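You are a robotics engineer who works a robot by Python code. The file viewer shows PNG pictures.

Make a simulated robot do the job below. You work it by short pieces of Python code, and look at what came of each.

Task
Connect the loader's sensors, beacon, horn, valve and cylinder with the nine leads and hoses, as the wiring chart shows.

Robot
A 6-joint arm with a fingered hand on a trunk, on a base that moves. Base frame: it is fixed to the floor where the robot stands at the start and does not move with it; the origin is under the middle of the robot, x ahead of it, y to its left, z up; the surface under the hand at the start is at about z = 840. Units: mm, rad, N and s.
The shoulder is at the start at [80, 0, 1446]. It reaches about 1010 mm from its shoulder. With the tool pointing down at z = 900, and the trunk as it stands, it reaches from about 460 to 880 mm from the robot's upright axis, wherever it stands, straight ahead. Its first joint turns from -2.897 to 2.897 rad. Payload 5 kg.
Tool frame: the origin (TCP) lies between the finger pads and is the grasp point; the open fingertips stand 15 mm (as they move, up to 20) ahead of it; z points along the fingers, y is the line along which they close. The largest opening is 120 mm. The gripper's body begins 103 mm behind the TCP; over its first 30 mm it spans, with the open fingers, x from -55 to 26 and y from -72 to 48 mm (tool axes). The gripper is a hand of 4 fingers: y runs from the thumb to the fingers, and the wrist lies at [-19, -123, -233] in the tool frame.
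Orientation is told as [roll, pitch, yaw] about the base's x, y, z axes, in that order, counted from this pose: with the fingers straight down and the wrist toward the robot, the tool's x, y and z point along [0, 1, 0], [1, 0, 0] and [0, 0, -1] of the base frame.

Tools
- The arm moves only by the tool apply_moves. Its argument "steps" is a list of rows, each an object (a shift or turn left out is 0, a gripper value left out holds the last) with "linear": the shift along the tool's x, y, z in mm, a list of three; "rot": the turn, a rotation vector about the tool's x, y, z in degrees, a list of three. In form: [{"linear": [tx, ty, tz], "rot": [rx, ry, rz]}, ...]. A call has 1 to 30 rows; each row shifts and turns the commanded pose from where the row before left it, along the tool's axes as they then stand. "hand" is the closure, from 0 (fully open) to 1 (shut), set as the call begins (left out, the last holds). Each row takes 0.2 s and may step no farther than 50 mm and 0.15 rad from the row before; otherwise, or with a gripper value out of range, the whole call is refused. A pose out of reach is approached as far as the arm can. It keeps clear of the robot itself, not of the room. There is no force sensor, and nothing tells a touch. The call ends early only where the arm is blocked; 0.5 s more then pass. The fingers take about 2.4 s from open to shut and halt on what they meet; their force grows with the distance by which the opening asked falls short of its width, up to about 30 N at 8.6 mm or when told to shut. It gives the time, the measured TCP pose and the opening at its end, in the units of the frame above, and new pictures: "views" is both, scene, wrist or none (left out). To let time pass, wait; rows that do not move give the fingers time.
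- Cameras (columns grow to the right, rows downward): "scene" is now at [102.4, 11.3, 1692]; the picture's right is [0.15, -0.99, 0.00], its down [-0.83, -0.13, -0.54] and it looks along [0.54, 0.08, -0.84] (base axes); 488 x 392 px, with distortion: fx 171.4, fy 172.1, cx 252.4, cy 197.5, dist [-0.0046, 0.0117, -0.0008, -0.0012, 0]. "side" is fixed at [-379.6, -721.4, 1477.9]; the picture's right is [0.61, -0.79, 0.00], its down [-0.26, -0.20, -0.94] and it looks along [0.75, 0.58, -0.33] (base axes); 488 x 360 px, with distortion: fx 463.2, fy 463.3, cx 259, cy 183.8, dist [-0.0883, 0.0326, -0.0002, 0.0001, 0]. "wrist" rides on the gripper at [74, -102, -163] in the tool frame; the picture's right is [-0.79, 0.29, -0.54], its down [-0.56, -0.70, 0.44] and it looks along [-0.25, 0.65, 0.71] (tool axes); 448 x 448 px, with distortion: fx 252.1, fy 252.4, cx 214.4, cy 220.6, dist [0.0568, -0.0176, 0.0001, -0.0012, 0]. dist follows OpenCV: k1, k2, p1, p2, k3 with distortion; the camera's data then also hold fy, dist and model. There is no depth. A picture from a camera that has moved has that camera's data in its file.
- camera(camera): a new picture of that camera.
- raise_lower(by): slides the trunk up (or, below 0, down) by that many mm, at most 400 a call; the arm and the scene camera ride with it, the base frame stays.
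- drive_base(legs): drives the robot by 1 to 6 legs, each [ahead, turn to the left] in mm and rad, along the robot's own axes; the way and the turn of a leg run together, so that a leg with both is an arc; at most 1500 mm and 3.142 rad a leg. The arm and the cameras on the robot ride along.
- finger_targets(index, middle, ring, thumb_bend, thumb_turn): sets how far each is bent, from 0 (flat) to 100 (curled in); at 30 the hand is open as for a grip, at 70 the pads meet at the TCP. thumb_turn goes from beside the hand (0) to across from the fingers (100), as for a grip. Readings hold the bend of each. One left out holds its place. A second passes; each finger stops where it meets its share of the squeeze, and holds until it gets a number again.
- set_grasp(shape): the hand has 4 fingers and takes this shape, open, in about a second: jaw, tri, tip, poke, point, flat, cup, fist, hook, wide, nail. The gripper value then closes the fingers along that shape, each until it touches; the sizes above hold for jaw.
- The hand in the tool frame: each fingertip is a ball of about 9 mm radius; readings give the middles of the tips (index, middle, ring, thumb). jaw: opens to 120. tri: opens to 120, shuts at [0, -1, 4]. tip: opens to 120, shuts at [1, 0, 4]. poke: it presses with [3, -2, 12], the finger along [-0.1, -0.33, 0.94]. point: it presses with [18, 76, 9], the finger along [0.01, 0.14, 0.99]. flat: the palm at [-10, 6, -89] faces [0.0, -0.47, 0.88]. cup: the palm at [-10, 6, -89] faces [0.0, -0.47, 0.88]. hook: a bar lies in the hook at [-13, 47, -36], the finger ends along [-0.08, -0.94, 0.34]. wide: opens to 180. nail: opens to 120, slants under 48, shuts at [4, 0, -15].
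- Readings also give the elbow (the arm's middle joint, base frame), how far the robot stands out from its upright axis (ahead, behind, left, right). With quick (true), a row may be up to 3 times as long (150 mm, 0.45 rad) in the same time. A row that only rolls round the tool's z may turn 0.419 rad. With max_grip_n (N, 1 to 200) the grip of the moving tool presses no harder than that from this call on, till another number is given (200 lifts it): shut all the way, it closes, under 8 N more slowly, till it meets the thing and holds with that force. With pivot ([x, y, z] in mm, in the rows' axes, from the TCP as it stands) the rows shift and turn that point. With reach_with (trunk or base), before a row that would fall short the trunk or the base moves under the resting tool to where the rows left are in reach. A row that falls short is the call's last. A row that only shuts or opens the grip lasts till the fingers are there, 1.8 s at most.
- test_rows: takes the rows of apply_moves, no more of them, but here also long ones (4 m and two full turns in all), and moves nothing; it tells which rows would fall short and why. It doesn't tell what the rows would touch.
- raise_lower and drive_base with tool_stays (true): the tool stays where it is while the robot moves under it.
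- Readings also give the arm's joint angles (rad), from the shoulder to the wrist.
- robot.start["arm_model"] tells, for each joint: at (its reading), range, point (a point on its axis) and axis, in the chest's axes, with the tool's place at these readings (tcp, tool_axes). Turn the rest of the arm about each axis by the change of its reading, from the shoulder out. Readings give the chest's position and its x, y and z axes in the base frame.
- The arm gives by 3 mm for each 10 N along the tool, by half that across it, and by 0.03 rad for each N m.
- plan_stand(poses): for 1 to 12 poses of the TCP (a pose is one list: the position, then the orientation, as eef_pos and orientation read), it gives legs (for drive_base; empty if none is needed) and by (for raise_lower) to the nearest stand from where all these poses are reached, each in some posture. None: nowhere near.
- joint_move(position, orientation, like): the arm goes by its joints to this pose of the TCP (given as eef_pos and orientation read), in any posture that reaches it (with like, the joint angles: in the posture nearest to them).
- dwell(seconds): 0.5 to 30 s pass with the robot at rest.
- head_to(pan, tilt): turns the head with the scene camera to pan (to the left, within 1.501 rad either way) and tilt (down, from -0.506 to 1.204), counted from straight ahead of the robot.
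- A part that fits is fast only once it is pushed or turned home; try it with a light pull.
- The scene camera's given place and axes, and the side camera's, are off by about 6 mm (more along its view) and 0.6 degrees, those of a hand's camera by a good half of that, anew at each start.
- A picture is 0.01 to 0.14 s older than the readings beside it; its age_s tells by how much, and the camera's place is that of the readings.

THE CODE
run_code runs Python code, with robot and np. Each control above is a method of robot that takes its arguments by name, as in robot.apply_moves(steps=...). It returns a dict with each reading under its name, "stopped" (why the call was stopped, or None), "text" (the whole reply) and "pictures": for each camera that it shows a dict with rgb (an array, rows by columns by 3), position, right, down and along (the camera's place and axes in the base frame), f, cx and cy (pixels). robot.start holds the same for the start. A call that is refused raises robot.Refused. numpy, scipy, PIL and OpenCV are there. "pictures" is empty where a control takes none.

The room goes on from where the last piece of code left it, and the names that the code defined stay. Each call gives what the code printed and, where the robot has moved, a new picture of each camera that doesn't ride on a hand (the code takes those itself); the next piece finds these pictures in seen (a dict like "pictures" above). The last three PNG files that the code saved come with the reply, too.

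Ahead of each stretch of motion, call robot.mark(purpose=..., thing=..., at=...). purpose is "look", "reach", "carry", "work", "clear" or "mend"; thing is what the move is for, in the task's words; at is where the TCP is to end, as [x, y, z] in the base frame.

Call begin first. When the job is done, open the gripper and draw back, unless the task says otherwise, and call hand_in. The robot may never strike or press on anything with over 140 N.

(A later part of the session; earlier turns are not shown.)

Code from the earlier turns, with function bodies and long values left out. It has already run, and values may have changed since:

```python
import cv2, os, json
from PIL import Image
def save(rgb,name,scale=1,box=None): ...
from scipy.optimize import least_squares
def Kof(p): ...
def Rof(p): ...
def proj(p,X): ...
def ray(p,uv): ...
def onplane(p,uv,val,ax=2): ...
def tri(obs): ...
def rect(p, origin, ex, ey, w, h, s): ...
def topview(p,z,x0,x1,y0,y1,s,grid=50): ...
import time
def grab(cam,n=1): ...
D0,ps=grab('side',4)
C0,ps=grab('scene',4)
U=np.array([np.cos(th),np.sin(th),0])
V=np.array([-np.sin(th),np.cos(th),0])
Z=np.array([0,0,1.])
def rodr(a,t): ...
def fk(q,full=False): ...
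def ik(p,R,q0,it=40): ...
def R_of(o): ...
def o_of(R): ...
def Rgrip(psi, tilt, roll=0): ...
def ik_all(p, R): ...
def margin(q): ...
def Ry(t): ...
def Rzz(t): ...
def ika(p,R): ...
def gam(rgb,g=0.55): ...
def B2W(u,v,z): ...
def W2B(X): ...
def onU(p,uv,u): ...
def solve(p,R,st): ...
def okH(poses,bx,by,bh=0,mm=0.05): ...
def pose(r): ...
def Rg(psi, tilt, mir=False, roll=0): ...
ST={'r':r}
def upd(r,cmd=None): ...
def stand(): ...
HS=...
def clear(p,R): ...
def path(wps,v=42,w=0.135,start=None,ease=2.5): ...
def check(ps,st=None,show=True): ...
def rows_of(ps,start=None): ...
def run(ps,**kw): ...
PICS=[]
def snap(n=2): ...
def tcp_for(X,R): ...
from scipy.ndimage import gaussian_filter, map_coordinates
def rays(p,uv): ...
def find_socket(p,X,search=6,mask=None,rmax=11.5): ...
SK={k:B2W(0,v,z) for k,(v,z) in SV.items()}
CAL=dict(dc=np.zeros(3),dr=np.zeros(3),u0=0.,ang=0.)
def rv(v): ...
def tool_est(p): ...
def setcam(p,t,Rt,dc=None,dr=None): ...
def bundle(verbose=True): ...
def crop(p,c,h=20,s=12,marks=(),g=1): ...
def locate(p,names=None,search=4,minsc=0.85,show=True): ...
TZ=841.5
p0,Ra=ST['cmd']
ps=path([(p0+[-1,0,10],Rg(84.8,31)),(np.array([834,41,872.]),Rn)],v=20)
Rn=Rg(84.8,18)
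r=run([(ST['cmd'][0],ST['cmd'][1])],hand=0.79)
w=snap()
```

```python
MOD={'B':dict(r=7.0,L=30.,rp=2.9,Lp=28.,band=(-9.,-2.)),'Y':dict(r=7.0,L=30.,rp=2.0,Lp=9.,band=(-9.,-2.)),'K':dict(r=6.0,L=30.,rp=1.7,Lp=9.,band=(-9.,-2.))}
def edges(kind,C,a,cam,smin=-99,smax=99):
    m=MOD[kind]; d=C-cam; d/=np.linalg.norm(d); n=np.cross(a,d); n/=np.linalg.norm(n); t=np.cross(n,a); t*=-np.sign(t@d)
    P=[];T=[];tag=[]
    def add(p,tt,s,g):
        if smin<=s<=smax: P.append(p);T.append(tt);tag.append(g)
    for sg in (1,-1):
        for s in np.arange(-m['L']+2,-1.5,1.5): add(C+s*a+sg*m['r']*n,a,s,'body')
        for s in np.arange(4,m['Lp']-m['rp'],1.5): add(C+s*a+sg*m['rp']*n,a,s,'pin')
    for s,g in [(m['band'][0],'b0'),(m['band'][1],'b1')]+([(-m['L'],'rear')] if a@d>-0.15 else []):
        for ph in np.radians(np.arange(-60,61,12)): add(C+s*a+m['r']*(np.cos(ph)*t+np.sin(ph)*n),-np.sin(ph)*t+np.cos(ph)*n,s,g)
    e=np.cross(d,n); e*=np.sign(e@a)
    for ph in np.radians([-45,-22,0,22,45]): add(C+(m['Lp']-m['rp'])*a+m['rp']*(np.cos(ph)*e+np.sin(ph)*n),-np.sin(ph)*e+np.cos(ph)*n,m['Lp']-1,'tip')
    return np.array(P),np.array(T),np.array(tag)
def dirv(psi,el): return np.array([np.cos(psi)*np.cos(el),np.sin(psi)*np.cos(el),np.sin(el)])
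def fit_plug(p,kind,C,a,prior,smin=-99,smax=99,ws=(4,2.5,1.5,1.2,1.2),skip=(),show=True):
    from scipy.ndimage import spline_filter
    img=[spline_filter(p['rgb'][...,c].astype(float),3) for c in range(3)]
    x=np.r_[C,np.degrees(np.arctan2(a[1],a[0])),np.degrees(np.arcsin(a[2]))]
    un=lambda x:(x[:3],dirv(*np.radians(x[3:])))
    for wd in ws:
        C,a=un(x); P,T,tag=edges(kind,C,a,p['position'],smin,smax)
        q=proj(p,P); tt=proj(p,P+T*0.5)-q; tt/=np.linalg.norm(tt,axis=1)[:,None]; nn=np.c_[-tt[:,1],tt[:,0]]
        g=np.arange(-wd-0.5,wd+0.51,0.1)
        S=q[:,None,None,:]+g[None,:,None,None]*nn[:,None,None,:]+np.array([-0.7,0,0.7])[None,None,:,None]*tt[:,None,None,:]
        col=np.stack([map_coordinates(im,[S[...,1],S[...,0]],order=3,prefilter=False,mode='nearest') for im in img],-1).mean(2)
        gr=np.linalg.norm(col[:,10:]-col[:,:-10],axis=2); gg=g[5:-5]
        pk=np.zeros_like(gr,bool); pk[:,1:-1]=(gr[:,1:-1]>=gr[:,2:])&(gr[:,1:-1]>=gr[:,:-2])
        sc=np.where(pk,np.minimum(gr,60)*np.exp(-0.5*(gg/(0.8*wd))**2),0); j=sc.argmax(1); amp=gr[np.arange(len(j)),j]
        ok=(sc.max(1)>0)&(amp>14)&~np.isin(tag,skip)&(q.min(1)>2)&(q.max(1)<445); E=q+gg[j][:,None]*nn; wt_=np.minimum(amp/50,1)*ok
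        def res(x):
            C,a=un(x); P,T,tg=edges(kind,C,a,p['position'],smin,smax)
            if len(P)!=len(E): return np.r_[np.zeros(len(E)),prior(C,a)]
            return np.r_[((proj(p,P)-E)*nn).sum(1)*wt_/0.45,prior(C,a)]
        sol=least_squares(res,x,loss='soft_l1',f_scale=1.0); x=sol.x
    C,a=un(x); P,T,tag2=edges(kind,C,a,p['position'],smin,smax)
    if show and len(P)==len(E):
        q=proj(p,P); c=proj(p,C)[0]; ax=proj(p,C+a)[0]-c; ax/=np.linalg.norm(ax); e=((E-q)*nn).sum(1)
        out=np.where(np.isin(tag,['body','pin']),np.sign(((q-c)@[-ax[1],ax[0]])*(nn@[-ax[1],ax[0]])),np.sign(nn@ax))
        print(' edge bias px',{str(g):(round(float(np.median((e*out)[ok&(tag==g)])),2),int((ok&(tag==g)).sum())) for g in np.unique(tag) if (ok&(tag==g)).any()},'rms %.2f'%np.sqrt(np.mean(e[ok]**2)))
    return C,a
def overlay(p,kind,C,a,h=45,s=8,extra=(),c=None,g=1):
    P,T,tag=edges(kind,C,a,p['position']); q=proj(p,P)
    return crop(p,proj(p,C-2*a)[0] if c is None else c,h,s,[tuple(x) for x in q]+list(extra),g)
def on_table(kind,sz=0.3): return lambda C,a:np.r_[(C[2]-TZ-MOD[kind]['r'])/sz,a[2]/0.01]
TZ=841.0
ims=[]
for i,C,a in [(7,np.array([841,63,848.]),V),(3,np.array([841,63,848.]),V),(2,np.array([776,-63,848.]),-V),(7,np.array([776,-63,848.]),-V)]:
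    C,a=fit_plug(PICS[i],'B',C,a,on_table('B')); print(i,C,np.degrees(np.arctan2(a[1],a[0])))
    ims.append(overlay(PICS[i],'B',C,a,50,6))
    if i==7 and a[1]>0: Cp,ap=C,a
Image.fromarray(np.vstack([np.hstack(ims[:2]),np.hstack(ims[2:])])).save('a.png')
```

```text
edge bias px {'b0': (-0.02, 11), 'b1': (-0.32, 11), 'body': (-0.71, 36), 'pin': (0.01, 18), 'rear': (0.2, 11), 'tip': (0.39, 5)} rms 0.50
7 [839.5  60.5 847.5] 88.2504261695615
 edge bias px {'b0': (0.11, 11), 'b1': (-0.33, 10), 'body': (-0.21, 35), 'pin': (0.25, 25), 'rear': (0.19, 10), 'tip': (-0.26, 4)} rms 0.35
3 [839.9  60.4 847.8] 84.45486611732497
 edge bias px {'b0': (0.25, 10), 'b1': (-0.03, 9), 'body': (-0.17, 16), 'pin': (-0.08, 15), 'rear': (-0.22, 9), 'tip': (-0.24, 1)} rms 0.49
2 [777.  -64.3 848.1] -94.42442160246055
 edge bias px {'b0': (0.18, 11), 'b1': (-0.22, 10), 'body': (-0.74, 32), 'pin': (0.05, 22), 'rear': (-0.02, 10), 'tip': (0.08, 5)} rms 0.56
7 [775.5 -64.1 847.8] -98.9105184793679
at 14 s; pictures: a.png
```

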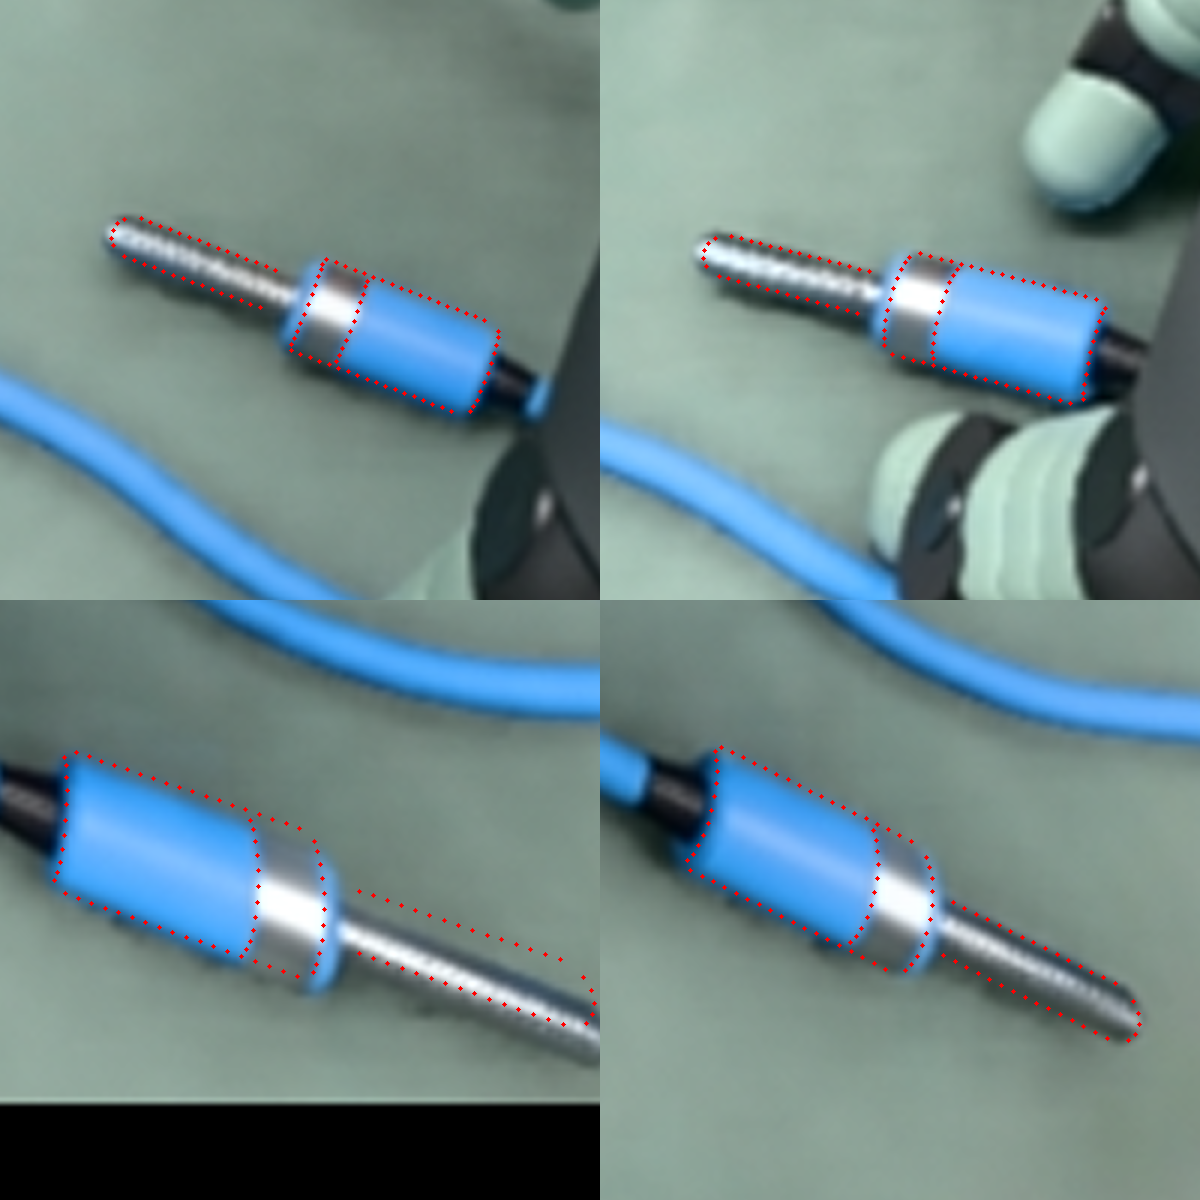

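```python
from scipy.ndimage import spline_filter
MOD['B'].update(r=6.5)
def edges(kind,C,a,cam,smin=-99,smax=99,frame=None):
    m=MOD[kind]; d=C-cam; d/=np.linalg.norm(d); n=np.cross(a,d); n/=np.linalg.norm(n); t=np.cross(n,a); t*=-np.sign(t@d)
    P=[];N=[];T=[];tag=[]
    def add(p,out,tt,s,g):
        if smin<=s<=smax: P.append(p);N.append(out);T.append(tt);tag.append(g)
    for sg in (1,-1):
        for s in np.arange(-m['L']+2.5,m['band'][0]-1,1.5): add(C+s*a+sg*m['r']*n,sg*n,a,s,'body%+d'%sg)
        for s in np.arange(m['band'][0]+1.5,m['band'][1]-1,1.5): add(C+s*a+sg*m['r']*n,sg*n,a,s,'band%+d'%sg)
        for s in np.arange(3.5,m['Lp']-m['rp']+0.1,1.2): add(C+s*a+sg*m['rp']*n,sg*n,a,s,'pin%+d'%sg)
    for s,g,o in [(m['band'][0],'b0',1),(m['band'][1],'b1',-1),(-m['L'],'rear',-1)]:
        for ph in np.radians(np.arange(-54,55,12)): add(C+s*a+m['r']*(np.cos(ph)*t+np.sin(ph)*n),o*a,-np.sin(ph)*t+np.cos(ph)*n,s,g)
    e=np.cross(d,n); e*=np.sign(e@a)
    for ph in np.radians([-50,-25,0,25,50]): add(C+(m['Lp']-m['rp'])*a+m['rp']*(np.cos(ph)*e+np.sin(ph)*n),np.cos(ph)*e+np.sin(ph)*n,-np.sin(ph)*e+np.cos(ph)*n,m['Lp']-1,'tip')
    return np.array(P),np.array(N),np.array(T),np.array(tag)
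FEAT={'B':np.array([-0.6,0,0.6]),'Y':np.array([0.6,0,-0.6]),'K':-np.ones(3)/3}; DARK=-np.ones(3)/3
def plug_edges(p,img,kind,C,a,wd,smin,smax,skip):
    P,N,T,tag=edges(kind,C,a,p['position'],smin,smax)
    q=proj(p,P); tt=proj(p,P+T*0.3)-q; tt/=np.linalg.norm(tt,axis=1)[:,None]; nn=np.c_[-tt[:,1],tt[:,0]]; nn*=np.sign(((proj(p,P+N*0.3)-q)*nn).sum(1))[:,None]
    g=np.arange(-wd-0.5,wd+0.51,0.1)
    S=q[:,None,None,:]+g[None,:,None,None]*nn[:,None,None,:]+np.array([-0.7,0,0.7])[None,None,:,None]*tt[:,None,None,:]
    col=np.stack([map_coordinates(im,[S[...,1],S[...,0]],order=3,prefilter=False,mode='nearest') for im in img],-1).mean(2)
    F=np.array([DARK if t[:3] in('pin','tip','ban') else FEAT[kind] for t in tag]); f=(col*F[:,None,:]).sum(2)
    gr=f[:,:-10]-f[:,10:]; gg=g[5:-5]
    gr[tag=='tip']=np.abs(gr[tag=='tip'])
    pk=np.zeros_like(gr,bool); pk[:,1:-1]=(gr[:,1:-1]>=gr[:,2:])&(gr[:,1:-1]>=gr[:,:-2])
    sc=np.where(pk,gr*np.exp(-0.5*(gg/(1.0*wd))**2),0); j=sc.argmax(1); amp=gr[np.arange(len(j)),j]
    ok=(sc.max(1)>0)&(amp>10)&np.array([not any(t.startswith(s) for s in skip) for t in tag])&(q.min(1)>2)&(q.max(1)<445)
    if 'mask' in p: ok&=p['mask'][np.clip(q[:,1].round().astype(int),0,447),np.clip(q[:,0].round().astype(int),0,447)]
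    return q+gg[j][:,None]*nn,nn,np.minimum(amp/35,1)*ok*np.where(tag=='tip',0.6,1),tag,gg[j]
def fit_plug(p,kind,C,a,prior,smin=-99,smax=99,ws=(5,4,3,2,1.5,1.2),skip=('band',),show=True):
    img=[spline_filter(p['rgb'][...,c].astype(float),3) for c in range(3)]
    x=np.r_[C,np.degrees(np.arctan2(a[1],a[0])),np.degrees(np.arcsin(a[2]))]
    un=lambda x:(x[:3],dirv(*np.radians(x[3:])))
    for wd in ws:
        E,nn,wt_,tag,_=plug_edges(p,img,kind,*un(x),wd,smin,smax,skip)
        def res(x):
            C,a=un(x); P=edges(kind,C,a,p['position'],smin,smax)[0]
            return np.r_[((proj(p,P)-E)*nn).sum(1)*wt_/0.5,prior(C,a)]
        x=least_squares(res,x,loss='soft_l1',f_scale=1.0).x
    C,a=un(x)
    if show:
        E,nn,wt_,tag,e=plug_edges(p,img,kind,C,a,1.5,smin,smax,skip); ok=wt_>0
        print('  bias',' '.join('%s %.2f(%d)'%(g,np.median(e[ok&(tag==g)]),(ok&(tag==g)).sum()) for g in np.unique(tag) if (ok&(tag==g)).any()),'rms %.2f'%np.sqrt(np.mean(e[ok]**2)))
    return C,a
def overlay(p,kind,C,a,h=45,s=8,extra=(),c=None,g=1):
    q=proj(p,edges(kind,C,a,p['position'])[0])
    return crop(p,proj(p,C-2*a)[0] if c is None else c,h,s,[tuple(x) for x in q]+list(extra),g)
def hd(a): return np.array([np.degrees(np.arctan2(a[1],a[0])),np.degrees(np.arcsin(a[2]))])
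for i,C,a in [(7,np.array([840,61,848.]),V),(3,np.array([840,61,848.]),V),(2,np.array([776,-64,848.]),-V),(3,np.array([776,-64,848.]),-V),(7,np.array([776,-64,848.]),-V),(1,np.array([776,-64,848.]),-V)]:
    C,a=fit_plug(PICS[i],'B',C,a,on_table('B')); print(i,C,hd(a))
    if i==7 and a[1]>0: Cp,ap=C,a
```

```text
bias b0 0.10(10) b1 0.20(9) body+1 0.55(10) body-1 0.00(12) pin+1 -0.30(15) rear -0.20(10) tip -0.70(1) rms 0.59
7 [841.8  59.4 847.5] [79.6  0. ]
  bias b0 0.55(10) b1 0.30(10) body+1 0.40(12) body-1 0.50(12) pin+1 0.60(1) pin-1 0.00(19) rear 0.30(10) tip 0.10(5) rms 0.42
3 [840.1  60.3 847.7] [84.2 -0.1]
  bias b0 0.55(10) b1 0.10(10) body+1 0.30(12) body-1 0.30(12) pin+1 0.10(19) pin-1 0.45(12) rear 0.60(10) tip 1.10(4) rms 0.46
2 [775.4 -64.2 848. ] [-97.5   0.3]
  bias b0 0.45(10) b1 0.15(10) body+1 0.30(12) body-1 0.30(12) pin+1 0.10(15) pin-1 0.40(1) rear 0.70(9) tip -0.20(3) rms 0.44
3 [775.4 -64.  848.1] [-97.4   0. ]
  bias b0 0.60(10) b1 0.30(9) body+1 0.30(12) body-1 0.30(12) pin+1 0.10(19) pin-1 0.20(7) rear 0.90(9) tip 0.50(5) rms 0.49
7 [775.4 -63.9 847.8] [-98.2   2.2]
  bias b0 0.55(10) body+1 0.50(12) body-1 0.35(12) pin+1 0.40(16) pin-1 0.30(17) rear 0.85(10) tip 0.30(5) rms 0.53
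1 [776.  -62.7 847.6] [-97.9   2.1]
at 14 s; pictures: none, as the robot has not moved
```

```python
PIN=np.array([3.5,-0.5,-15.3])
Rn=Rg(88,18); G=np.array([838.8,40.5,851.3])
ps=path([(tcp_for(G+[0,0,14],Rn),Rn),(tcp_for(G,Rn),Rn)],v=18); check(ps)
robot.mark(purpose='reach',thing='blue hose, left plug',at=ps[-1][0].tolist())
r=run(ps)
w=snap(); a=crop(w,(214,265),55,5)
r=run([ST['cmd']],hand=1.0,max_grip_n=5); print(r['bend'])
w=snap(); Image.fromarray(np.hstack([a,crop(w,(214,265),55,5)])).save('a.png')
```

```text
rows 5 margin 0.91 table -19.1 boxes 30.9 elbow x 217 z 1062 q3 1.37
t 15.9 pos [841.   43.8 836.1] err [1.7 1.9 0.4] rot err deg [ 0.1 -0.1 -0.1] open 24.9 H 1446.7 tips [3.7, 21.6, -13.8] [2.8, -22.5, -15.5]
t 17.4 pos [840.7  43.8 835.9] err [1.4 1.9 0.2] rot err deg [ 0.1 -0.1 -0.1] open 7.7 H 1446.7 tips [4.4, 11.4, -15.0] [2.6, -16.2, -16.9]
[75.0, 96.0, 98.0, 48.0, 100.0]
at 17 s; pictures: scene, side, a.png
```

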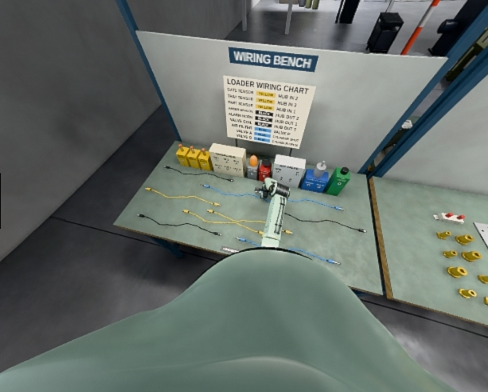

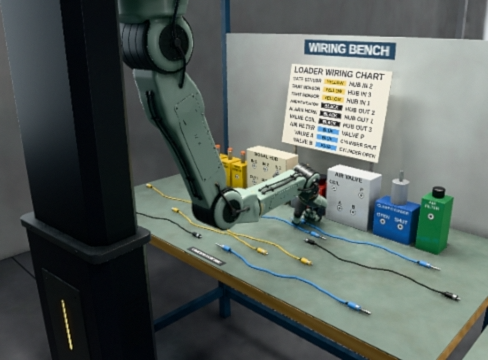

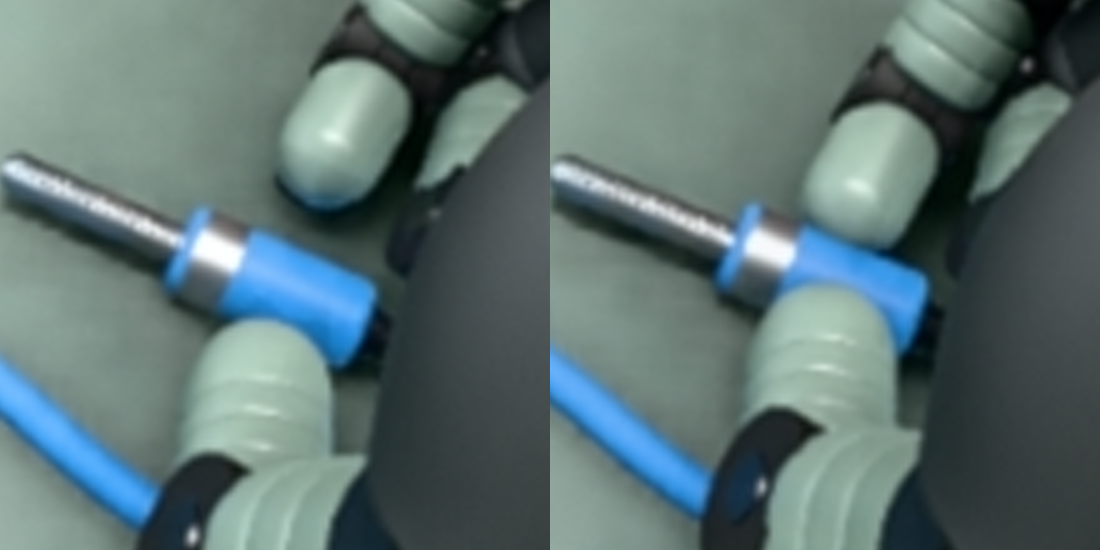

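```python
HS[[0,1,2,4,5,6]]=[[4,17,-15,9],[5,34,-27,10],[7,48,-48,11],[3,-18,-15.5,9.5],[3,-42,-28,11],[4,-58,-55,13]]
p0,Ra=ST['cmd']
robot.mark(purpose='carry',thing='blue hose, left plug',at=(p0+[0,0,32]).tolist())
r=run([(p0+[0,0,8*k],Ra) for k in (1,2,3,4)]); print(r['bend'])
w=snap(); Image.fromarray(crop(w,(205,265),60,8)).save('a.png')
```

```text
t 18.6 pos [840.3  43.6 869.1] err [1.  1.7 1.4] rot err deg [ 0.1 -0.1 -0.1] open 7.2 H 1446.7 tips [4.4, 11.4, -15.0] [2.6, -16.2, -16.9]
[75.0, 100.0, 100.0, 48.0, 100.0]
at 19 s; pictures: scene, side, a.png
```

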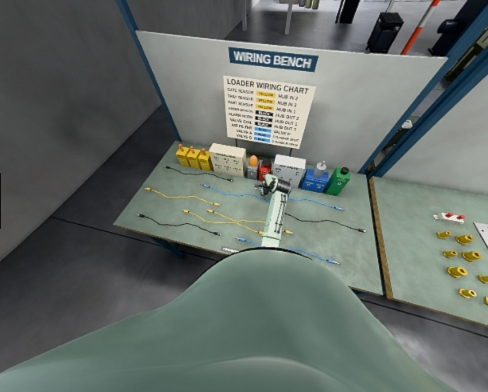

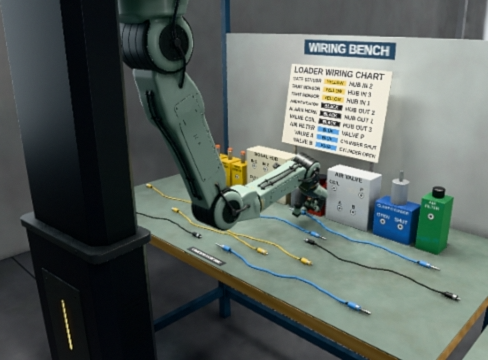

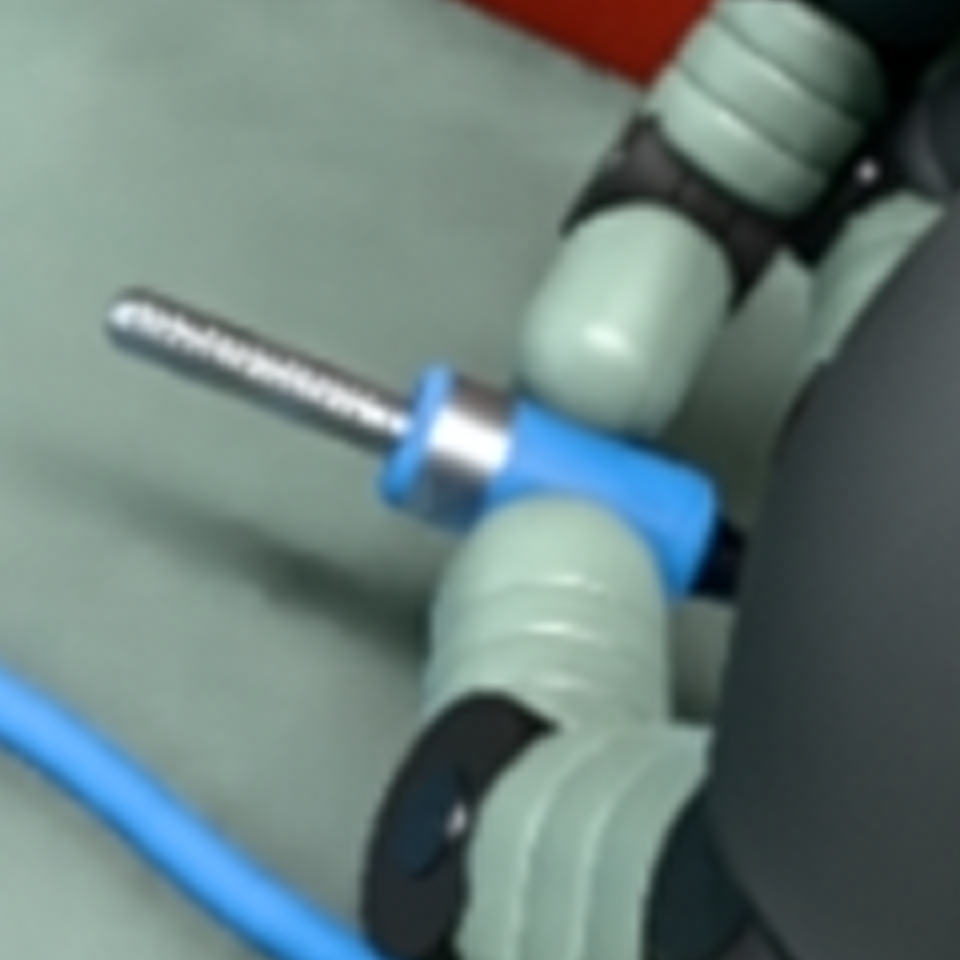

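```python
for m in MOD.values(): m.update(sig=0.55,rr=3.6)
def hats(t,n):
    x=(np.clip(t,-1,1)+1)/2*(n-1); return np.maximum(0,1-np.abs(x[...,None]-np.arange(n)))
def render(m,C,a,D,cam,ss):
    # D: rays (H*ss,W*ss,3); returns coverage-weighted shading bases at pixel size
    o=cam-C; da=D@a; oa=o@a; Dp=D-da[...,None]*a; op=o-oa*a
    A=(Dp*Dp).sum(-1); Bq=Dp@op; t0=-Bq/A; d2=np.maximum(op@op-Bq*Bq/A,0)
    n=np.cross(a,-o); n/=np.linalg.norm(n); lat=(op@n)+t0*(Dp@n)
    best=np.full(da.shape,1e9); part=np.zeros(da.shape,int); tt=np.zeros(da.shape)
    def put(hit,t,k,c):
        h=hit&(t<best); best[h]=t[h]; part[h]=k[h] if np.ndim(k) else k; tt[h]=c[h]
    def cyl(r,s0,s1):
        t=t0-np.sqrt(np.maximum(r*r-d2,0)/A); s=oa+t*da; return (d2<r*r)&(s>=s0)&(s<=s1),t,s
    r,L,rp,Lp=m['r'],m['L'],m['rp'],m['Lp']
    h,t,s=cyl(r,-L,0); put(h,t,np.where((s>m['band'][0])&(s<m['band'][1]),2,1),lat/r)
    h,t,s=cyl(rp,0,Lp-rp); put(h,t,3,lat/rp)
    h,t,s=cyl(m['rr'],-L-5,-L); put(h,t,5,lat/4)
    oc=o-(Lp-rp)*a; b=D@oc; disc=b*b-(oc@oc-rp*rp); put(disc>0,-b-np.sqrt(np.maximum(disc,0)),6,lat/rp)
    for s0 in (0,-L):
        t=(s0-oa)/np.where(np.abs(da)<1e-6,1e-6,da); put((d2+A*(t-t0)**2<r*r)&(t>0),t,4,lat/r)
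    H,W=da.shape[0]//ss,da.shape[1]//ss; out=[]
    for k,nb in [(1,5),(2,7),(3,m.get('nb',6)),(4,1),(5,1),(6,3)]:
        mk=(part==k).astype(np.float32)
        b=mk[...,None]*(hats(tt,nb).astype(np.float32) if nb>1 else 1)
        out.append(b.reshape(H,ss,W,ss,-1).mean((1,3)))
    return np.concatenate(out,-1)
def finger_mask(p):
    M=np.ones((448,448),np.uint8); t,Rt=p['T']; th=p['tips'][3]
    if abs(th[1])<35:
        for k in np.linspace(0,1,8):
            X=t+Rt@(th+k*np.array([0,-24,-13.])); uv=proj(p,X)[0]; cv2.circle(M,(int(round(uv[0]*8)),int(round(uv[1]*8))),int((11.3+1.5*k)/np.linalg.norm(X-p['position'])*252*8),0,-1,8,3)
    cv2.fillPoly(M,[np.array([[262,226],[243,243],[233,262],[229,290],[200,300],[185,335],[215,345],[448,400],[448,150],[280,150]])],0)
    return M>0
def synth_fit(p,kind,C,a,prior,dims=(),smin=-33,mask=None,it=8,show=True,noise=6.):
    m=dict(MOD[kind]); ss=4; cam=np.array(p['position'])
    q=proj(p,[C+smin*a,C+(m['Lp']+1)*a]); sc=252/((C-cam)@p['along']); pad=int(m['r']*sc*1.3+8)
    x0,y0=np.maximum(np.floor(q.min(0)-pad),0).astype(int); x1,y1=np.minimum(np.ceil(q.max(0)+pad),448).astype(int)
    gu=x0+(np.arange((x1-x0)*ss)-(ss-1)/2)/ss; gv=y0+(np.arange((y1-y0)*ss)-(ss-1)/2)/ss
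    uu,vv=np.meshgrid(gu,gv); D=rays(p,np.c_[uu.ravel(),vv.ravel()]).reshape(uu.shape+(3,))
    img=p['rgb'][y0:y1,x0:x1].astype(float); pu,pv=np.meshgrid(np.arange(x0,x1),np.arange(y0,y1))
    ax=q[1]-q[0]; ln=np.linalg.norm(ax); ax/=ln; al=(pu-q[0,0])*ax[0]+(pv-q[0,1])*ax[1]; cr=-(pu-q[0,0])*ax[1]+(pv-q[0,1])*ax[0]
    nb=max(3,int(ln/14)); BG=np.concatenate([hats(al/ln*2-1,nb)*w[...,None] for w in (np.clip(0.5+cr/6,0,1),np.clip(0.5-cr/6,0,1))],-1)
    BG=np.concatenate([BG,(np.maximum(cr,0)/10)[...,None],(np.maximum(-cr,0)/10)[...,None]],-1)
    def un(x):
        mm=dict(m)
        for j,k in enumerate(dims):
            if k=='b0': mm['band']=(mm['band'][0]+x[5+j],mm['band'][1])
            elif k=='b1': mm['band']=(mm['band'][0],mm['band'][1]+x[5+j])
            else: mm[k]=m[k]+x[5+j]
        return x[:3],dirv(*np.radians(x[3:5])),mm
    def design(x,sig):
        C,a,mm=un(x); B=render(mm,C,a,D,cam,ss); cov=B.sum(-1)
        F=np.concatenate([B,(1-cov)[...,None]*BG],-1); sg=np.hypot(mm['sig'],sig)
        F=gaussian_filter(F,(sg,sg,0)); F=F+0.5*(F-gaussian_filter(F,(1.2,1.2,0)))
        return F,cov
    x=np.r_[C,hd(a),np.zeros(len(dims))]; base=(mask if mask is not None else np.ones((448,448),bool))[y0:y1,x0:x1]&(al>0)
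    steps=np.r_[0.15,0.15,0.15,0.4,0.4,0.1*np.ones(len(dims))]
    for k in range(it):
        sig=[1.5,1.5,1.0,0.6][k] if k<4 and it>4 else 0
        F,cov=design(x,sig); M=base&(cv2.dilate((cov>0.3).astype(np.uint8),np.ones((3,3),np.uint8),iterations=4 if sig else 3)>0)
        y=(gaussian_filter(img,(sig,sig,0)) if sig else img)[M]; wg=np.ones(len(y))
        def lin(F,wg):
            A=F[M]; Aw=A*wg[:,None]; co=np.linalg.solve(Aw.T@Aw+1e-3*np.eye(A.shape[1]),Aw.T@(y*wg[:,None])); return y-A@co,co
        for _ in range(2):
            e,co=lin(F,wg); wg=1/np.sqrt(1+(e**2).mean(1)/10**2)
        e,co=lin(F,wg); f=lambda x,e:np.r_[(e*wg[:,None]).ravel()/(noise*4),prior(*un(x)[:2]),x[5:]/3]
        r0=f(x,e); J=[]
        for j in range(len(x)):
            d=np.zeros(len(x)); d[j]=steps[j]
            J.append((f(x+d,lin(design(x+d,sig)[0],wg)[0])-f(x-d,lin(design(x-d,sig)[0],wg)[0]))/(2*steps[j]))
        J=np.array(J).T; Hh=J.T@J; dx=-np.linalg.solve(Hh+1e-3*np.eye(len(x)),J.T@r0); x=x+dx*(1.25 if k<it-1 else 1)
    C,a,mm=un(x); F,cov=design(x,0); syn=F@co; syn[~M]=img[~M]*0.4
    ST['syn']=np.vstack([img,np.clip(syn,0,255)]).astype(np.uint8); ST['cov']=np.linalg.inv(Hh)
    if show: print('  rms %.1f'%np.sqrt((e**2).mean()),'sd',np.round(np.sqrt(np.diag(ST['cov'])),2).tolist()[:5],'last step %.2f'%np.abs(dx).max(),{k:np.round(v,2).tolist() for k,v in mm.items()} if dims else '')
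    return C,a
t1=time.time(); ims=[]
for i,C,a in [(7,np.array([839.5,60.5,848.]),dirv(np.radians(88),0)),(3,np.array([840,60.4,848.]),V),(2,np.array([775.4,-64,848.]),dirv(np.radians(-97.5),0)),(7,np.array([775.4,-64,848.]),dirv(np.radians(-97.5),0))]:
    C,a=synth_fit(PICS[i],'B',C,a,lambda C,a:np.r_[(C[2]-847.6)/0.1,a[2]/0.003],dims=('r','L','rp','Lp','b0','b1','sig')); print(i,C,hd(a)); ims.append(ST['syn'])
print(time.time()-t1)
def strip(ims,s=4):
    h=max(i.shape[0] for i in ims); im=np.hstack([np.pad(i,((0,h-i.shape[0]),(0,2),(0,0))) for i in ims]); return cv2.resize(im,None,fx=s,fy=s,interpolation=cv2.INTER_CUBIC)
Image.fromarray(strip(ims,3)).save('a.png')
```

```text
rms 9.1 sd [0.09, 0.1, 0.08, 0.18, 0.16] last step 0.07 {'r': 7.43, 'L': 29.45, 'rp': 2.76, 'Lp': 29.12, 'band': [-8.78, -2.01], 'sig': 1.46, 'rr': 3.6}
7 [837.8  60.  847.6] [87.1  0. ]
  rms 14.0 sd [0.07, 0.12, 0.09, 0.15, 0.16] last step 0.12 {'r': 6.61, 'L': 29.65, 'rp': 4.05, 'Lp': 30.47, 'band': [-8.54, -1.72], 'sig': 1.34, 'rr': 3.6}
3 [839.5  60.2 847.6] [85.4 -0. ]
  rms 9.5 sd [0.04, 0.07, 0.09, 0.09, 0.17] last step 0.22 {'r': 6.43, 'L': 29.48, 'rp': 2.89, 'Lp': 29.12, 'band': [-8.31, -1.45], 'sig': 1.31, 'rr': 3.6}
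2 [775.5 -63.9 847.6] [-97.6  -0. ]
  rms 10.1 sd [0.05, 0.1, 0.09, 0.11, 0.16] last step 0.11 {'r': 6.45, 'L': 29.36, 'rp': 2.55, 'Lp': 28.56, 'band': [-8.13, -1.15], 'sig': 1.35, 'rr': 3.6}
7 [775.5 -63.3 847.7] [-97.6   0. ]
121.53331184387207
at 19 s; pictures: a.png
```

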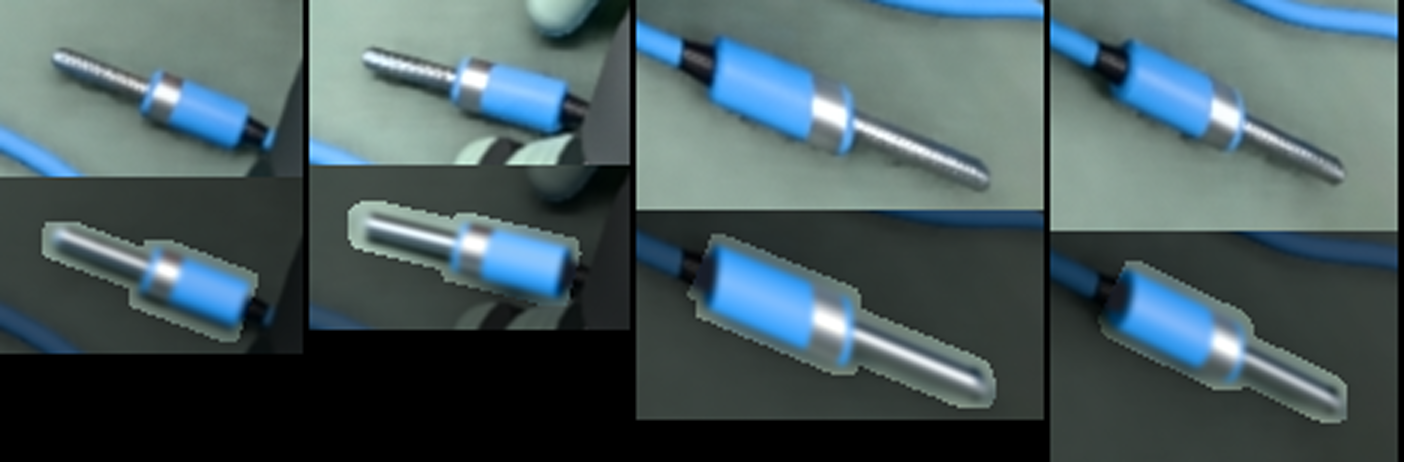

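```python
MOD['B'].update(r=6.7,L=30.,rp=2.95,Lp=28.6,band=(-8.3,-1.7))
def totool(p,C,a): t,Rt=p['T']; return Rt.T@(C-t),Rt.T@a
def toworld(T,C,a): return T[0]+T[1]@C,T[1]@a
def ang(a): return np.array([np.degrees(np.arctan2(a[2],a[0])),np.degrees(np.arcsin(a[1]))])   # lean, yaw in the tool
def at_pinch(p,C,a):
    c,b=totool(p,C,a); mid=(p['tips'][0]+p['tips'][3])/2; s=(mid-c)@b; return c+s*b-mid,s
for i in (9,10,11):
    locate(PICS[i],['IN3','OUT3','BEACON','HORN']+(['COIL'] if i<11 else []),show=False)
bundle(False)
C,a=np.array([839.5,60.5,847.6]),dirv(np.radians(88),0)
for i in (9,10):
    p=PICS[i]; p['mask']=finger_mask(p)
    C,a=fit_plug(p,'B',C,a,lambda C,a:np.r_[(C[2]-847.6)/0.1,a[2]/0.003],ws=(2,1.5,1.2,1.2)); c,b=totool(p,C,a)
    print(i,p['T'][0],C,hd(a),'tool',c,ang(b),at_pinch(p,C,a))
def in_hand(p,y0=0.,yaw0=0.,sy=0.3,syaw=1.0,lean0=None,sl=3.):
    def pr(C,a):
        d,s=at_pinch(p,C,a); an=ang(totool(p,C,a)[1]); return np.r_[(d[1]-y0)/sy,(an[1]-yaw0)/syaw,0 if lean0 is None else (an[0]-lean0)/sl]
    return pr
y0=at_pinch(p,C,a)[0][1]; yaw0=ang(b)[1]
p=PICS[11]; p['mask']=finger_mask(p)
C,a=fit_plug(p,'B',*toworld(p['T'],c,b),in_hand(p,y0,yaw0),ws=(2.5,2,1.5,1.2,1.2)); c,b=totool(p,C,a)
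print(p['T'][0],C,hd(a),'tool',c,ang(b),at_pinch(p,C,a))
pm=dict(p); pm['rgb']=(p['rgb']*np.where(p['mask'],1,0.6)[...,None]).astype(np.uint8)
Image.fromarray(overlay(pm,'B',C,a,45,10)).save('a.png')
```

```text
dc [-1.8 -0.4 -0.8] +- [1.  1.4 1.6] dr mrad [-3.6  1.3 -4.2] +- [2.2 1.5 3.1] u0 -2.1+-1.5 ang 0.23 deg rms px 0.03
bad {}
  bias b0 -0.10(10) b1 -0.05(10) body+1 -0.20(3) body-1 0.00(13) pin-1 0.00(19) rear -1.20(1) tip 0.70(4) rms 0.29
9 [841.   43.7 835.8] [838.9  59.3 847.6] [86.4  0. ] tool [18.5 -2.6 -6.4] [18.2  1.6] (array([-0.9, -2.6,  3. ]), np.float64(-16.963492728400816))
  bias b0 -0.10(9) b1 0.05(10) body-1 0.00(13) pin-1 0.00(19) tip 0.50(4) rms 0.31
10 [840.8  43.7 835.6] [839.   59.4 847.6] [88.1  0. ] tool [18.5 -2.3 -6.6] [18.2 -0.2] (array([-1.3,  0.1,  4. ]), np.float64(-17.2129959871641))
  bias b0 -0.10(8) b1 0.00(10) body-1 0.00(13) pin+1 0.20(19) pin-1 0.20(19) tip 0.20(5) rms 0.26
[839.6  43.4 868. ] [837.   59.1 881.2] [90.6  3.3] tool [18.9 -3.2 -7.6] [14.8 -2.7] (array([-1., -0.,  4.]), np.float64(-17.037412780636934))
at 19 s; pictures: a.png
```

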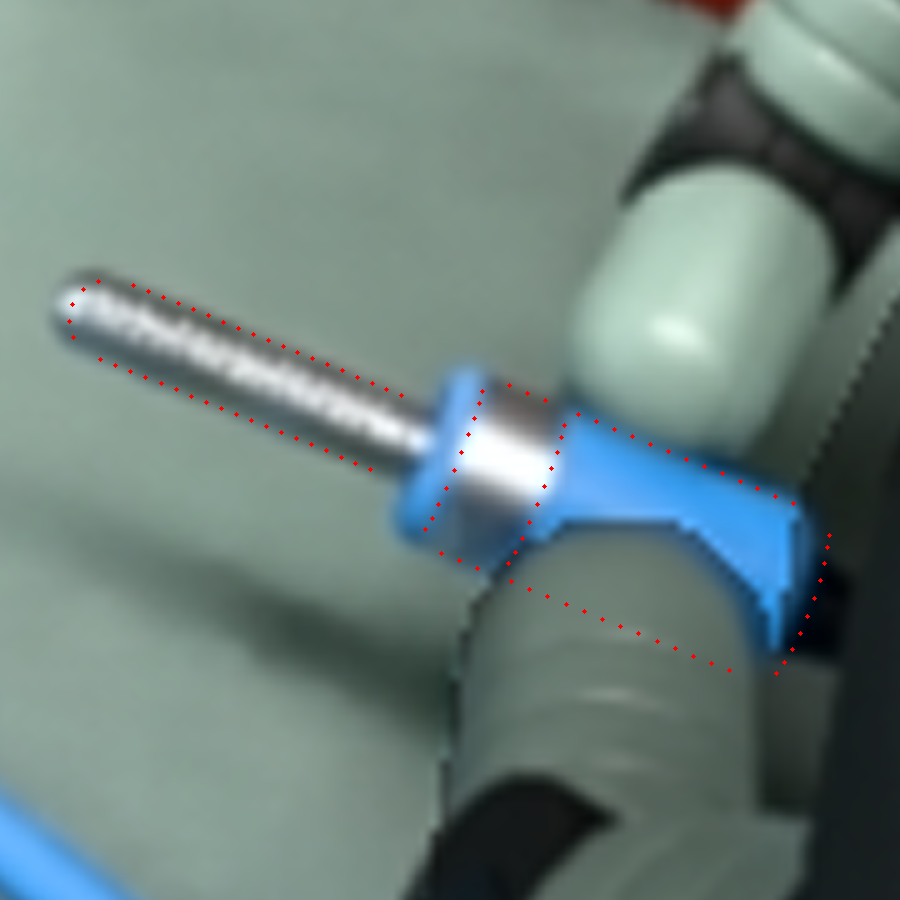

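```python
MOD['B'].update(L=29.3,Lp=29.2)
X,e=tri([(PICS[0],np.array([248.5,114.5])),(PICS[1],np.array([229.6,151.8]))]); print('chart corner',W2B(X),e)
X,e=tri([(PICS[0],np.array([206.5,105])),(PICS[1],np.array([175.5,143.5]))]); print('hub back corner',W2B(X),e)
D2,_=grab('side',3); C2,_=grab('scene',3)
cam=PICS[11]['position']
a=crop(D2,proj(D2,cam)[0],35,9,[tuple(proj(D2,cam)[0])],0.7); b=crop(C2,proj(C2,cam)[0],21,15,[tuple(proj(C2,cam)[0])],0.7)
Image.fromarray(np.hstack([a,b])).save('a.png')
print(np.linalg.norm(cam-D2['position'])/463/9,np.linalg.norm(cam-C2['position'])/171/15)
X,e=tri([(C0,np.array([231.5,62])),(D0,np.array([291.5,63.5]))]); print('chart top',W2B(X),e)
Image.fromarray(rect(C2,B2W(150,200,560),-V,-Z*0.96-U*0.27,560,400,2.2)).save('b.png')
```

```text
chart corner [121.1  17.  196. ] [[-0.4, -0.2], [0.5, 0.3]]
hub back corner [ 65.9  91.1 178.1] [[-0.3, -0.3], [0.4, 0.4]]
0.34388375049589165 0.3160905100808536
chart top [165.2   9.2 492.4] [[-0.3, 0.6], [0.5, -0.6]]
at 19 s; pictures: a.png, b.png
```

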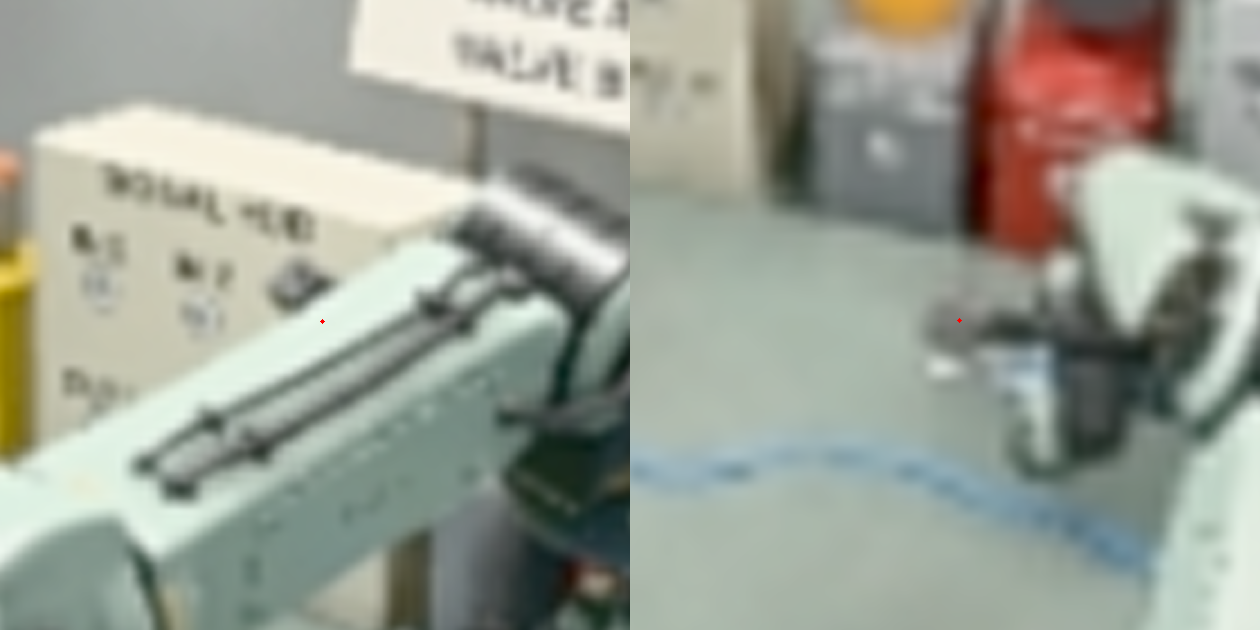

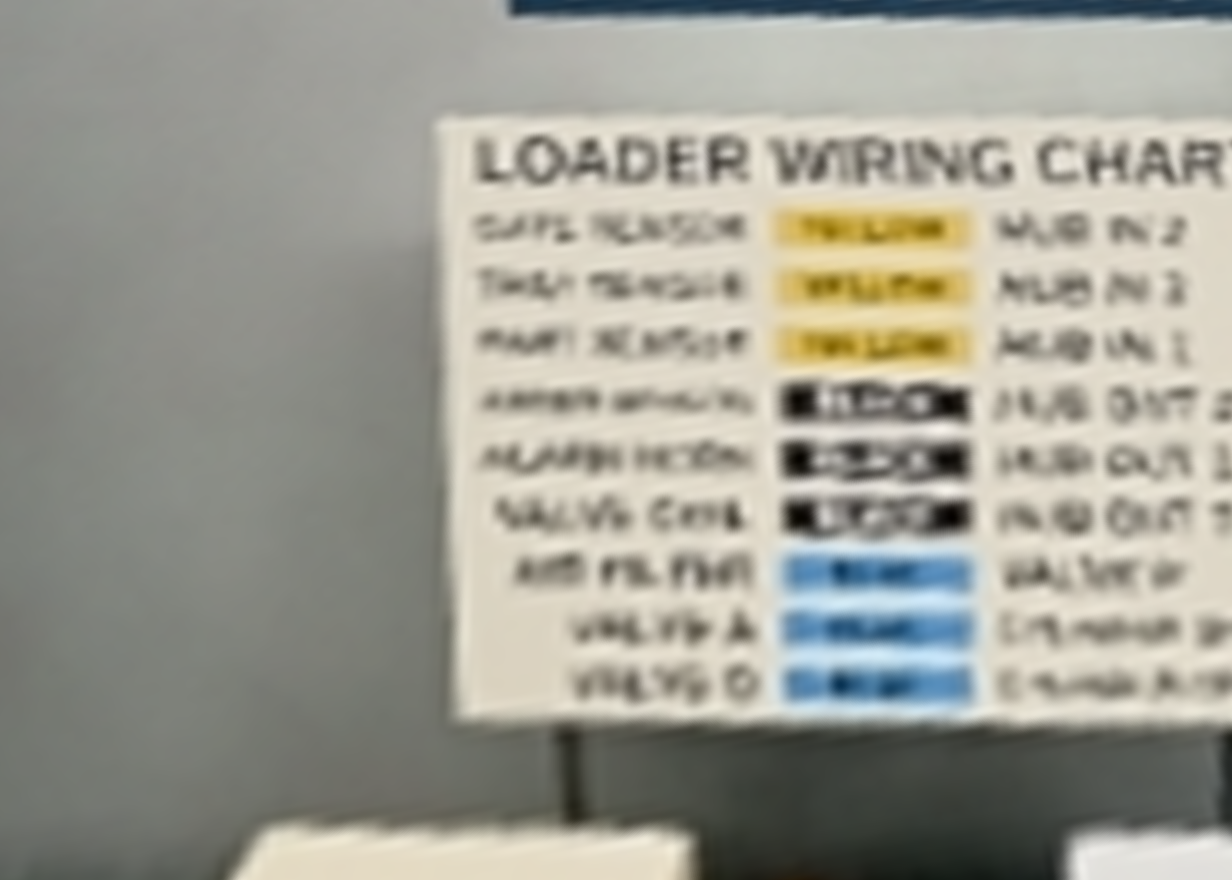

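```python
BOX=[(268,328,152),(193,253,152),(118,178,152),(-104,92,178),(-191,-131,158),(-266,-206,138),(-447,-283,178),(-591,-467,190),(-683,-613,190)]
HS[14]=[78,-110,-172,22]
def clear(p,R):
    c=W2B(p+HS[:,:3]@R.T); c[:,0]+=2.5; d=c[:,2]+840-TZ-HS[:,3]; db=np.full(len(c),1e3)
    for v0,v1,h in BOX:
        e=np.c_[np.maximum(np.maximum(-c[:,0],c[:,0]-70),0),np.maximum(np.maximum(v0-c[:,1],c[:,1]-v1),0),np.maximum(c[:,2]-h,0)]
        db=np.minimum(db,np.linalg.norm(e,axis=1)-HS[:,3])
    db=np.minimum(db,120-c[:,0]-HS[:,3])
    return d.min(),db.min()
def NRM(): n=U-CAL['ang']*V; return n/np.linalg.norm(n)
def aim(c,b,sock,gap,kind,roll=0,off=(0,0)):
    # tool pose that puts the held plug (c,b in the tool) on the socket's axis with its tip gap mm before the face
    n=NRM(); y=np.array([0,1.,0]); y=y-(y@b)*b; y/=np.linalg.norm(y); Ft=np.array([b,y,np.cross(b,y)]).T
    yw=np.cross(n,Z); Fw=np.array([n,yw,np.cross(n,yw)]).T; R=rodr(n,np.radians(roll))@Fw@Ft.T
    C=SK[sock]+off[0]*V+off[1]*Z-(gap+MOD[kind]['Lp'])*n
    return C-R@c,R
ST['cmd']=PICS[11]['T']; HELD=(c,b); b=np.array([np.cos(np.radians(14)),-0.02,np.sin(np.radians(14))]); b/=np.linalg.norm(b)
tg=aim(c,b,'B',24,'B'); print(tg[0],o_of(tg[1]))
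ps=path([(np.array([838,-30,884.]),Rg(40,16)),tg],v=30,w=0.13); check(ps); check([aim(c,b,'B',-29,'B')])
print(np.array([W2B(p+R@(c+29*b)) for p,R in ps])[:,0].max())
robot.mark(purpose='carry',thing='blue hose to VALVE B',at=tg[0].tolist())
r=run(ps,hand=1.0,max_grip_n=12); print(r['bend'])
w=snap(); save(w['rgb'],'w.png',2.4)
```

```text
[ 841.1 -106.7  881.4] [ 0.2  0.  -1.7]
rows 15 margin 0.43 table 34.8 boxes 26.8 elbow x 202 z 1057 q3 1.25
rows 1 margin 0.53 table 46.6 boxes 8.8 elbow x 345 z 1136 q3 0.98
-27.858475353120422
t 22.1 pos [ 840.4 -109.2  881.1] err [-0.7 -2.5 -0.3] rot err deg [-0.2 -0.   0.2] open 5.2 H 1446.7 tips [6.2, 10.0, -13.6] [4.1, -16.3, -16.5]
[75.0, 100.0, 100.0, 48.0, 100.0]
at 22 s; pictures: scene, side, w.png
```

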